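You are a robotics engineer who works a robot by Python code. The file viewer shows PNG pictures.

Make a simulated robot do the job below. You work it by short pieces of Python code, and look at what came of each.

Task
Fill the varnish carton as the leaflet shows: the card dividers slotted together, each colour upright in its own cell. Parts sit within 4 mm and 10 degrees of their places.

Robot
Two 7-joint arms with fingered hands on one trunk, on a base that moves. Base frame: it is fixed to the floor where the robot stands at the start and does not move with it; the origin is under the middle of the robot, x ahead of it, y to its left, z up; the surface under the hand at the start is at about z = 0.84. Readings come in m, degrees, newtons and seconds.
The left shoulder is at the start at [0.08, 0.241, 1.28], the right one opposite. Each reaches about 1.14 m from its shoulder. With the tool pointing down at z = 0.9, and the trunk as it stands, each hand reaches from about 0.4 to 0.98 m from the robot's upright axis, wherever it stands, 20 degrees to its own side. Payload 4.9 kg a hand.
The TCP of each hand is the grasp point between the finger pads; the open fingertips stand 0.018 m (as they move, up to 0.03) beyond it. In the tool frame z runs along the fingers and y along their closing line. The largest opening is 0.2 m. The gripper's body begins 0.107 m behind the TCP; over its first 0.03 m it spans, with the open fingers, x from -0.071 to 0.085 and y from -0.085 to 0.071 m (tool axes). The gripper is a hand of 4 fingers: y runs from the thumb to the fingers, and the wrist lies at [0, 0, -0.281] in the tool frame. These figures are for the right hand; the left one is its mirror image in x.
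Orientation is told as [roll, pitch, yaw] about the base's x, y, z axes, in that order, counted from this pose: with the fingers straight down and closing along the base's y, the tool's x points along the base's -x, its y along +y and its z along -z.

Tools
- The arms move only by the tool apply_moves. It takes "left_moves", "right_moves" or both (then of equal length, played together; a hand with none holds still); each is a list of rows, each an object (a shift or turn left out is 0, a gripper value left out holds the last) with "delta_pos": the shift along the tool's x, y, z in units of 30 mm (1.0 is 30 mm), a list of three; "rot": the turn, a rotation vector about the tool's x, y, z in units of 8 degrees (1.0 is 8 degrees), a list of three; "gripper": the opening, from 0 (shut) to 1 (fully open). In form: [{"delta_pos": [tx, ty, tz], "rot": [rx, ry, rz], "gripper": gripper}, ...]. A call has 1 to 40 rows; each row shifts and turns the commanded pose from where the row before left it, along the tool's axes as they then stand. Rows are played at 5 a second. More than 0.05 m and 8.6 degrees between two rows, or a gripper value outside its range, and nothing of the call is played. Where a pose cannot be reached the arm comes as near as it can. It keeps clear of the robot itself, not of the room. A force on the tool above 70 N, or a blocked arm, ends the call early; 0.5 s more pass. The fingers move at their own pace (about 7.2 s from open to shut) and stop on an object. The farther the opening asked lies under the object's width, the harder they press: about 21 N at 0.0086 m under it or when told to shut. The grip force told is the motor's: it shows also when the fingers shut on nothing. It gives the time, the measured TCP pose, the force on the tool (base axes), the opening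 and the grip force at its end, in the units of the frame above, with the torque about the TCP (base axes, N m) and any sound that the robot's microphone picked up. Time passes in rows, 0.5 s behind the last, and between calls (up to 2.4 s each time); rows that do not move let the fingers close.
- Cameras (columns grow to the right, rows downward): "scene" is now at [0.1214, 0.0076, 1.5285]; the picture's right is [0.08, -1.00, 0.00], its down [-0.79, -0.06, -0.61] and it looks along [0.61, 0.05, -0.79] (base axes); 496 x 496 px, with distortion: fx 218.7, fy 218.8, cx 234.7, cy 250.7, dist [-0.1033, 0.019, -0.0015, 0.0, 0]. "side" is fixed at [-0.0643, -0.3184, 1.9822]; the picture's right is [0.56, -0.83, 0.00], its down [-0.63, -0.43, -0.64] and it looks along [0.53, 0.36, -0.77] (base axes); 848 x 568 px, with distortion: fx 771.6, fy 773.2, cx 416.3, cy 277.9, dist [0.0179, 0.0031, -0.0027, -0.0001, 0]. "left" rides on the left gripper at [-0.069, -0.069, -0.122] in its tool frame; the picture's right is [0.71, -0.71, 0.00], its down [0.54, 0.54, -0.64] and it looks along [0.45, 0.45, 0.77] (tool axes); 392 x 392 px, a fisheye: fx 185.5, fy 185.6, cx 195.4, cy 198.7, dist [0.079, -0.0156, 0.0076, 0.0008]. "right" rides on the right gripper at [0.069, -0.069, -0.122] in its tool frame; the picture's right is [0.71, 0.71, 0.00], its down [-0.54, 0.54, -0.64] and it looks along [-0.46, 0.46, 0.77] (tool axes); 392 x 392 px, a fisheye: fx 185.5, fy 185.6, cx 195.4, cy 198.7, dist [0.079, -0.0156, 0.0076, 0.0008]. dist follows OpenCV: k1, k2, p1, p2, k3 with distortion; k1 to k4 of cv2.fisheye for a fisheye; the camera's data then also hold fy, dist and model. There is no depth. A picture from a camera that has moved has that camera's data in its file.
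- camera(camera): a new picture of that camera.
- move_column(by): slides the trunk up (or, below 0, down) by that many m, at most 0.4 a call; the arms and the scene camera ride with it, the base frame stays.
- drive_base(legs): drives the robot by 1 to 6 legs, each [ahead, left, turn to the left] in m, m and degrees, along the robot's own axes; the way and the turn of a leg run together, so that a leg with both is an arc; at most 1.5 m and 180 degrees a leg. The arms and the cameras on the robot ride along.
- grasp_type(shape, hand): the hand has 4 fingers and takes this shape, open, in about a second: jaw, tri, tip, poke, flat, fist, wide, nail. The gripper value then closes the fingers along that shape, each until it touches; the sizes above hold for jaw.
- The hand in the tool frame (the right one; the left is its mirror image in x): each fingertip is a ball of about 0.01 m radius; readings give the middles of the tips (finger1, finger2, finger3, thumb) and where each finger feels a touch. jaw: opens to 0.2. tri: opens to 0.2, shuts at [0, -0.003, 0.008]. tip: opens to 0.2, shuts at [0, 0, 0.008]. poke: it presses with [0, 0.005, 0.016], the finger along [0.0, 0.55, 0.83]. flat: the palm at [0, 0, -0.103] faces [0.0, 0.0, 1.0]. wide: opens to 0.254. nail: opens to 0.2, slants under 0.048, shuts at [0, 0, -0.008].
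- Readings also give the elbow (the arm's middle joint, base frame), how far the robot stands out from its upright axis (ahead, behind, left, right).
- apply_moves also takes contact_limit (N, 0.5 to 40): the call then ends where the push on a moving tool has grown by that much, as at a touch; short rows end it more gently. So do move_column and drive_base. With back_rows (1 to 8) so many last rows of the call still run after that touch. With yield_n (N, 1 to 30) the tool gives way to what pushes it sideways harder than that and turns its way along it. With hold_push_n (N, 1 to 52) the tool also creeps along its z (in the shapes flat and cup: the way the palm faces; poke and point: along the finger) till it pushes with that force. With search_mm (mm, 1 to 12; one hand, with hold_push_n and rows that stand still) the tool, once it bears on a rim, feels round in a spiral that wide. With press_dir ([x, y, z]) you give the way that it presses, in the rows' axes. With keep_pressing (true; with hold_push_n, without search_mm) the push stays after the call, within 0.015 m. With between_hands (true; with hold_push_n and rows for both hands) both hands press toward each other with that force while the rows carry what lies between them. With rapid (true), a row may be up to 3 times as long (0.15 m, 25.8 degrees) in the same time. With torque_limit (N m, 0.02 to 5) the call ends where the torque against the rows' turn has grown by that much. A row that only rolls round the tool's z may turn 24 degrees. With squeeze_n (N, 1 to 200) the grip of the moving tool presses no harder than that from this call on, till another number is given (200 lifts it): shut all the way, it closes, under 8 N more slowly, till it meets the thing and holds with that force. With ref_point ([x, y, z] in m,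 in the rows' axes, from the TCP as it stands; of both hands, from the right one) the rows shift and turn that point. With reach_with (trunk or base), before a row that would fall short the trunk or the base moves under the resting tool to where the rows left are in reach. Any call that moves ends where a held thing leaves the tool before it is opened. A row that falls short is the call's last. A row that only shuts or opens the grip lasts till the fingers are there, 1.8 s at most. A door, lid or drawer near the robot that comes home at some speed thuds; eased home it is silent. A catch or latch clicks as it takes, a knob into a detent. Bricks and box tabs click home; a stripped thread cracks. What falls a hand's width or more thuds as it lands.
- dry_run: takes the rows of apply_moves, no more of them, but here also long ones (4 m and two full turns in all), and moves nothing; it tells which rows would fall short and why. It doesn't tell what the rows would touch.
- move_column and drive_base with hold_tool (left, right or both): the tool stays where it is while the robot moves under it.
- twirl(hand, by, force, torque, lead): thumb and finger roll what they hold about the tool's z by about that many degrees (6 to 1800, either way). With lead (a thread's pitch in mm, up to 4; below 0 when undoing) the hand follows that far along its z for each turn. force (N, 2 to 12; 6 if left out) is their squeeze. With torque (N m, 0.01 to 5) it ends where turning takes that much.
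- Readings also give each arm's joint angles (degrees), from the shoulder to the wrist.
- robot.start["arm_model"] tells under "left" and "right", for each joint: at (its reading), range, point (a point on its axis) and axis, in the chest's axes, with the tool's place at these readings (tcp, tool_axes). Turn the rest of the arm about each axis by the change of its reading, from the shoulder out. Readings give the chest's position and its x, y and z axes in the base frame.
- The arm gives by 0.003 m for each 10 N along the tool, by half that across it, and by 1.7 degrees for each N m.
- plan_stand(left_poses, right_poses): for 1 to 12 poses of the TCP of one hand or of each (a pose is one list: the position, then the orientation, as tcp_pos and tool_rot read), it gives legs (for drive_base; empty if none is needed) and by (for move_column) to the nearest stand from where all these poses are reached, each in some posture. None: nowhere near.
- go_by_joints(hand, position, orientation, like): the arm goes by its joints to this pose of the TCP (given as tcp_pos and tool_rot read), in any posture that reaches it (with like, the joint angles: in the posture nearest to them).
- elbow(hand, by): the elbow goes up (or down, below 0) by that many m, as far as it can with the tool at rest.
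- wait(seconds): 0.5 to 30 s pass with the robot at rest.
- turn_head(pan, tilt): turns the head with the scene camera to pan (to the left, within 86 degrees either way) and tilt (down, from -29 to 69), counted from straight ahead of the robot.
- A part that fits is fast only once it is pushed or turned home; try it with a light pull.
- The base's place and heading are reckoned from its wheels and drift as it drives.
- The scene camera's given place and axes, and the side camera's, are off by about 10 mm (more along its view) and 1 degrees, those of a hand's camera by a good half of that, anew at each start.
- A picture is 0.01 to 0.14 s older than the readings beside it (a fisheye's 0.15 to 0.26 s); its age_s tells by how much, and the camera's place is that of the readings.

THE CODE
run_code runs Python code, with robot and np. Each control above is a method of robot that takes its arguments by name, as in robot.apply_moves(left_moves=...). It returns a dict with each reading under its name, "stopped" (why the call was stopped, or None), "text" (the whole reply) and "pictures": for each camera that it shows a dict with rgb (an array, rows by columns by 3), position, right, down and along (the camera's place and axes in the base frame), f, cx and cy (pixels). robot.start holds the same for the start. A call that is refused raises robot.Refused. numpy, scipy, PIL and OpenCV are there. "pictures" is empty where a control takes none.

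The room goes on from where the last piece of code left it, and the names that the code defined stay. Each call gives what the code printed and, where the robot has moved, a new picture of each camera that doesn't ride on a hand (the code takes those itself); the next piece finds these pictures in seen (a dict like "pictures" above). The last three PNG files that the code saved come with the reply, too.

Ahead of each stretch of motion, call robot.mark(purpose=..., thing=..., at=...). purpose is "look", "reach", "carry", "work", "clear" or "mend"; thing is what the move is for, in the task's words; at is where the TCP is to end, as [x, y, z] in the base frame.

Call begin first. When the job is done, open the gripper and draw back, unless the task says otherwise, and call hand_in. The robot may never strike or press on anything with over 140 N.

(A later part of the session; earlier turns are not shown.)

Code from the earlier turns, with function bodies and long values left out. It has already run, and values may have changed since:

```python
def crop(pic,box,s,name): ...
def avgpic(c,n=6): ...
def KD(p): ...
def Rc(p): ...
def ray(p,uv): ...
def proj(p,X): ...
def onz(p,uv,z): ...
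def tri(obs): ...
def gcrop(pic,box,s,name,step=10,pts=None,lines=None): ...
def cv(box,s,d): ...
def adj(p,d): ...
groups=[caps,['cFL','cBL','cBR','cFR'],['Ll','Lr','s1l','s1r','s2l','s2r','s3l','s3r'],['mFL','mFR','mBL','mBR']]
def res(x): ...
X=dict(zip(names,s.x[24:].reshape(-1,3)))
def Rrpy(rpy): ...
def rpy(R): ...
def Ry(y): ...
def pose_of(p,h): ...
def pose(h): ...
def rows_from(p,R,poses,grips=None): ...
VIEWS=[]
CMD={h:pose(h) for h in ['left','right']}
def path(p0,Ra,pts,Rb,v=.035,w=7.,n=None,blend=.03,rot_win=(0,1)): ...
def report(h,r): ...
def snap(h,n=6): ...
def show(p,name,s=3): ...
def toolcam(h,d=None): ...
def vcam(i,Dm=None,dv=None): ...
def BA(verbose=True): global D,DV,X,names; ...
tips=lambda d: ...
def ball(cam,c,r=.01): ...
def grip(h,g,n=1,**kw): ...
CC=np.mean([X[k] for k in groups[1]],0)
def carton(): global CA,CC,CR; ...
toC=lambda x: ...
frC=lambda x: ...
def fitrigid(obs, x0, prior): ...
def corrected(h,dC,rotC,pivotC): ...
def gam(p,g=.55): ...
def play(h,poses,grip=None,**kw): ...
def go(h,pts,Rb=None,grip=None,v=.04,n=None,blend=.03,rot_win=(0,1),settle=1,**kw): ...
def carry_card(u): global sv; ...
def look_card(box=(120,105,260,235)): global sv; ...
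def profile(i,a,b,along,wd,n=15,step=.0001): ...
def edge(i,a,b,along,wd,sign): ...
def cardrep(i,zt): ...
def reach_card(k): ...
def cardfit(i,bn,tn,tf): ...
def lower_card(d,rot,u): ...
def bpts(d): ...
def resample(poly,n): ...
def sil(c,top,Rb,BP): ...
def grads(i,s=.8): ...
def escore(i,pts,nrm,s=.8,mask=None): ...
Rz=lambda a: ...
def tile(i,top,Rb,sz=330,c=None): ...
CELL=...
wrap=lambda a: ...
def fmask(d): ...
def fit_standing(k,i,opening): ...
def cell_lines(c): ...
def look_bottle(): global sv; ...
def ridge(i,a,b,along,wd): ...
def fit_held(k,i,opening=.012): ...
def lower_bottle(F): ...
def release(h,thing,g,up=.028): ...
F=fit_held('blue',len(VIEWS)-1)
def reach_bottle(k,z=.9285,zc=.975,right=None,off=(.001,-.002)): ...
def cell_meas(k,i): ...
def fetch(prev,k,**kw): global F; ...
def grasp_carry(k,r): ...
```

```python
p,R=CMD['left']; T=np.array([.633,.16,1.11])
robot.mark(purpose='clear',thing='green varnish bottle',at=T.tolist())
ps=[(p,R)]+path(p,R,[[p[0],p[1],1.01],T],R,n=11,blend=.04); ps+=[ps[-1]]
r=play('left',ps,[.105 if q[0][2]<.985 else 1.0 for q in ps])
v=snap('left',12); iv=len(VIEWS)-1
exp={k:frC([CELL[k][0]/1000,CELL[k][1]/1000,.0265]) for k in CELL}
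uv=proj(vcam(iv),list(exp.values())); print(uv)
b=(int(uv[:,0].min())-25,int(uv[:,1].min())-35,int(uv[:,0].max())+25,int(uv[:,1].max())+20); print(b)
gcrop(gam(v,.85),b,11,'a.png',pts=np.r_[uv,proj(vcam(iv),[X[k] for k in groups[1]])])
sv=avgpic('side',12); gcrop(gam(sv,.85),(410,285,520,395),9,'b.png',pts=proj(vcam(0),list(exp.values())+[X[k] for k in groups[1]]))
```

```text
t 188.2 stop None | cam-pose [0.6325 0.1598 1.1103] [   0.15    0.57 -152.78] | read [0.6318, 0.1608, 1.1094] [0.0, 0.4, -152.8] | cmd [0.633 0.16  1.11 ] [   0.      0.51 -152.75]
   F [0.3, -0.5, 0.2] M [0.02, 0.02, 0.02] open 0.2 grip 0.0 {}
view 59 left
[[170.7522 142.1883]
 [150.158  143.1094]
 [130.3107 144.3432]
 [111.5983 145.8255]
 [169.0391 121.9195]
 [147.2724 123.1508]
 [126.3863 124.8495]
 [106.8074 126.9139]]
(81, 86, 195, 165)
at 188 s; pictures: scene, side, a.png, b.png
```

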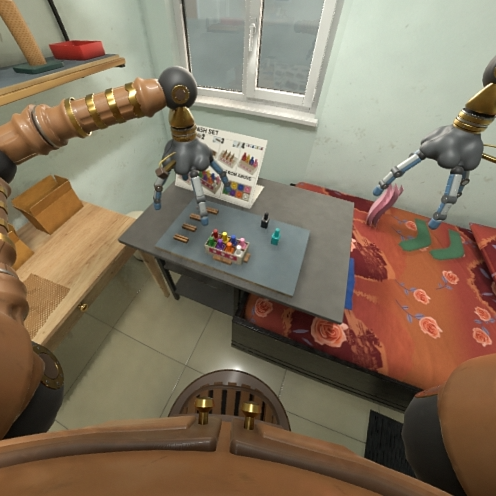

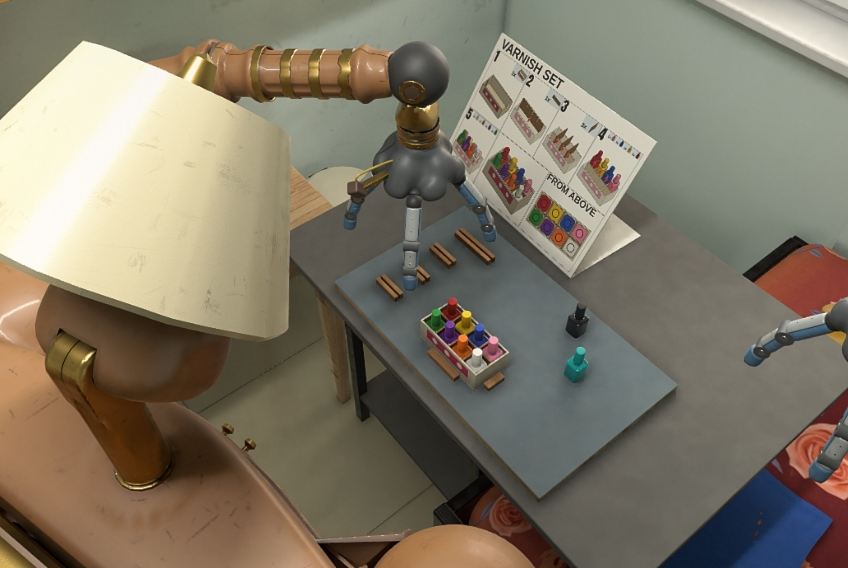

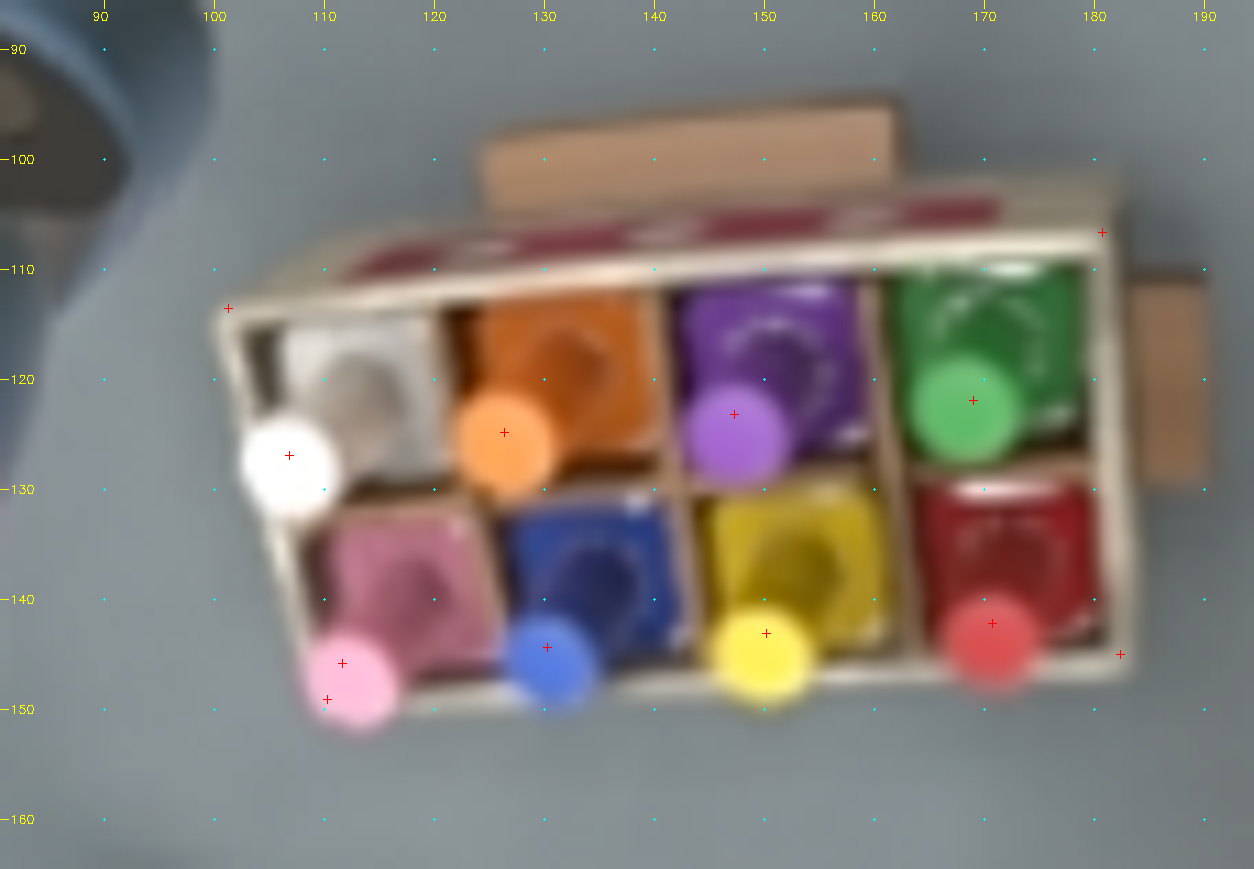

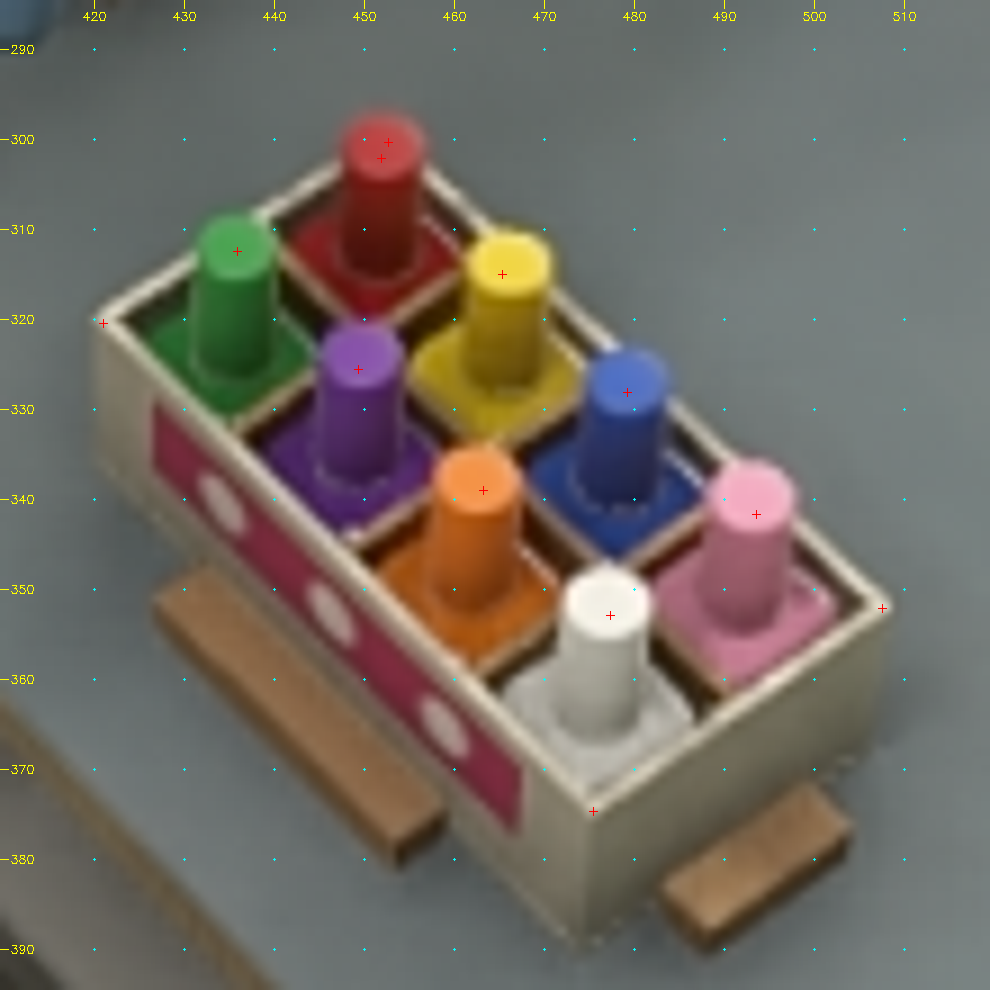

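```python
A=cv((81,86),11,dict(white=(291,467),orange=(505,441),purple=(737,435),green=(966,410),pink=(352,680),blue=(549,663),yellow=(762,654),red=(994,640),cFR=(228,318),cFL=(1102,243),cBL=(1122,668)))
B=cv((410,285),9,dict(white=(607,602),orange=(478,479),purple=(361,354),green=(237,246),pink=(751,496),blue=(627,380),yellow=(509,263),red=(384,146),cFR=(593,805),cFL=(106,319),cBR=(885,602)))
ch,cs=vcam(iv),vcam(0)
cor={k:onz(ch,A[k],CC[2])[0] for k in ['cFR','cFL','cBL']}
sh=np.mean([toC(cor[k])-toC(X[k]) for k in cor],0)*1000; print('carton shift',sh.round(1))
for k in CELL:
    t=toC(tri([(ch,A[k]),(cs,B[k])])[0])*1000; h=toC(onz(ch,A[k],CC[2]+.027)[0])*1000
    print(k,'off mm',(h[:2]-sh[:2]-CELL[k]).round(1),'| two cameras',(t[:2]-sh[:2]-CELL[k]).round(1),'cap over rim',t[2].round(1))
```

```text
carton shift [ 0.1  2.  -0. ]
red off mm [-0.2  0.6] | two cameras [-0.5 -0.6] cap over rim 29.1
yellow off mm [0.9 1.3] | two cameras [ 0.2 -0.2] cap over rim 29.2
blue off mm [0.  0.6] | two cameras [-1. -1.] cap over rim 29.3
pink off mm [-1.4  0.9] | two cameras [-2.6 -0.6] cap over rim 29.0
green off mm [ 1.1 -0.7] | two cameras [ 0.6 -2. ] cap over rim 29.2
purple off mm [-0.2  1.2] | two cameras [-0.9 -0.1] cap over rim 29.1
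orange off mm [-0.1 -0.8] | two cameras [-1.1 -1.9] cap over rim 29.3
white off mm [-0.2 -0.2] | two cameras [-1.4 -1.3] cap over rim 29.0
at 188 s; pictures: none, as the robot has not moved
```

Request:
hand_in()

```text
Handed in.
```

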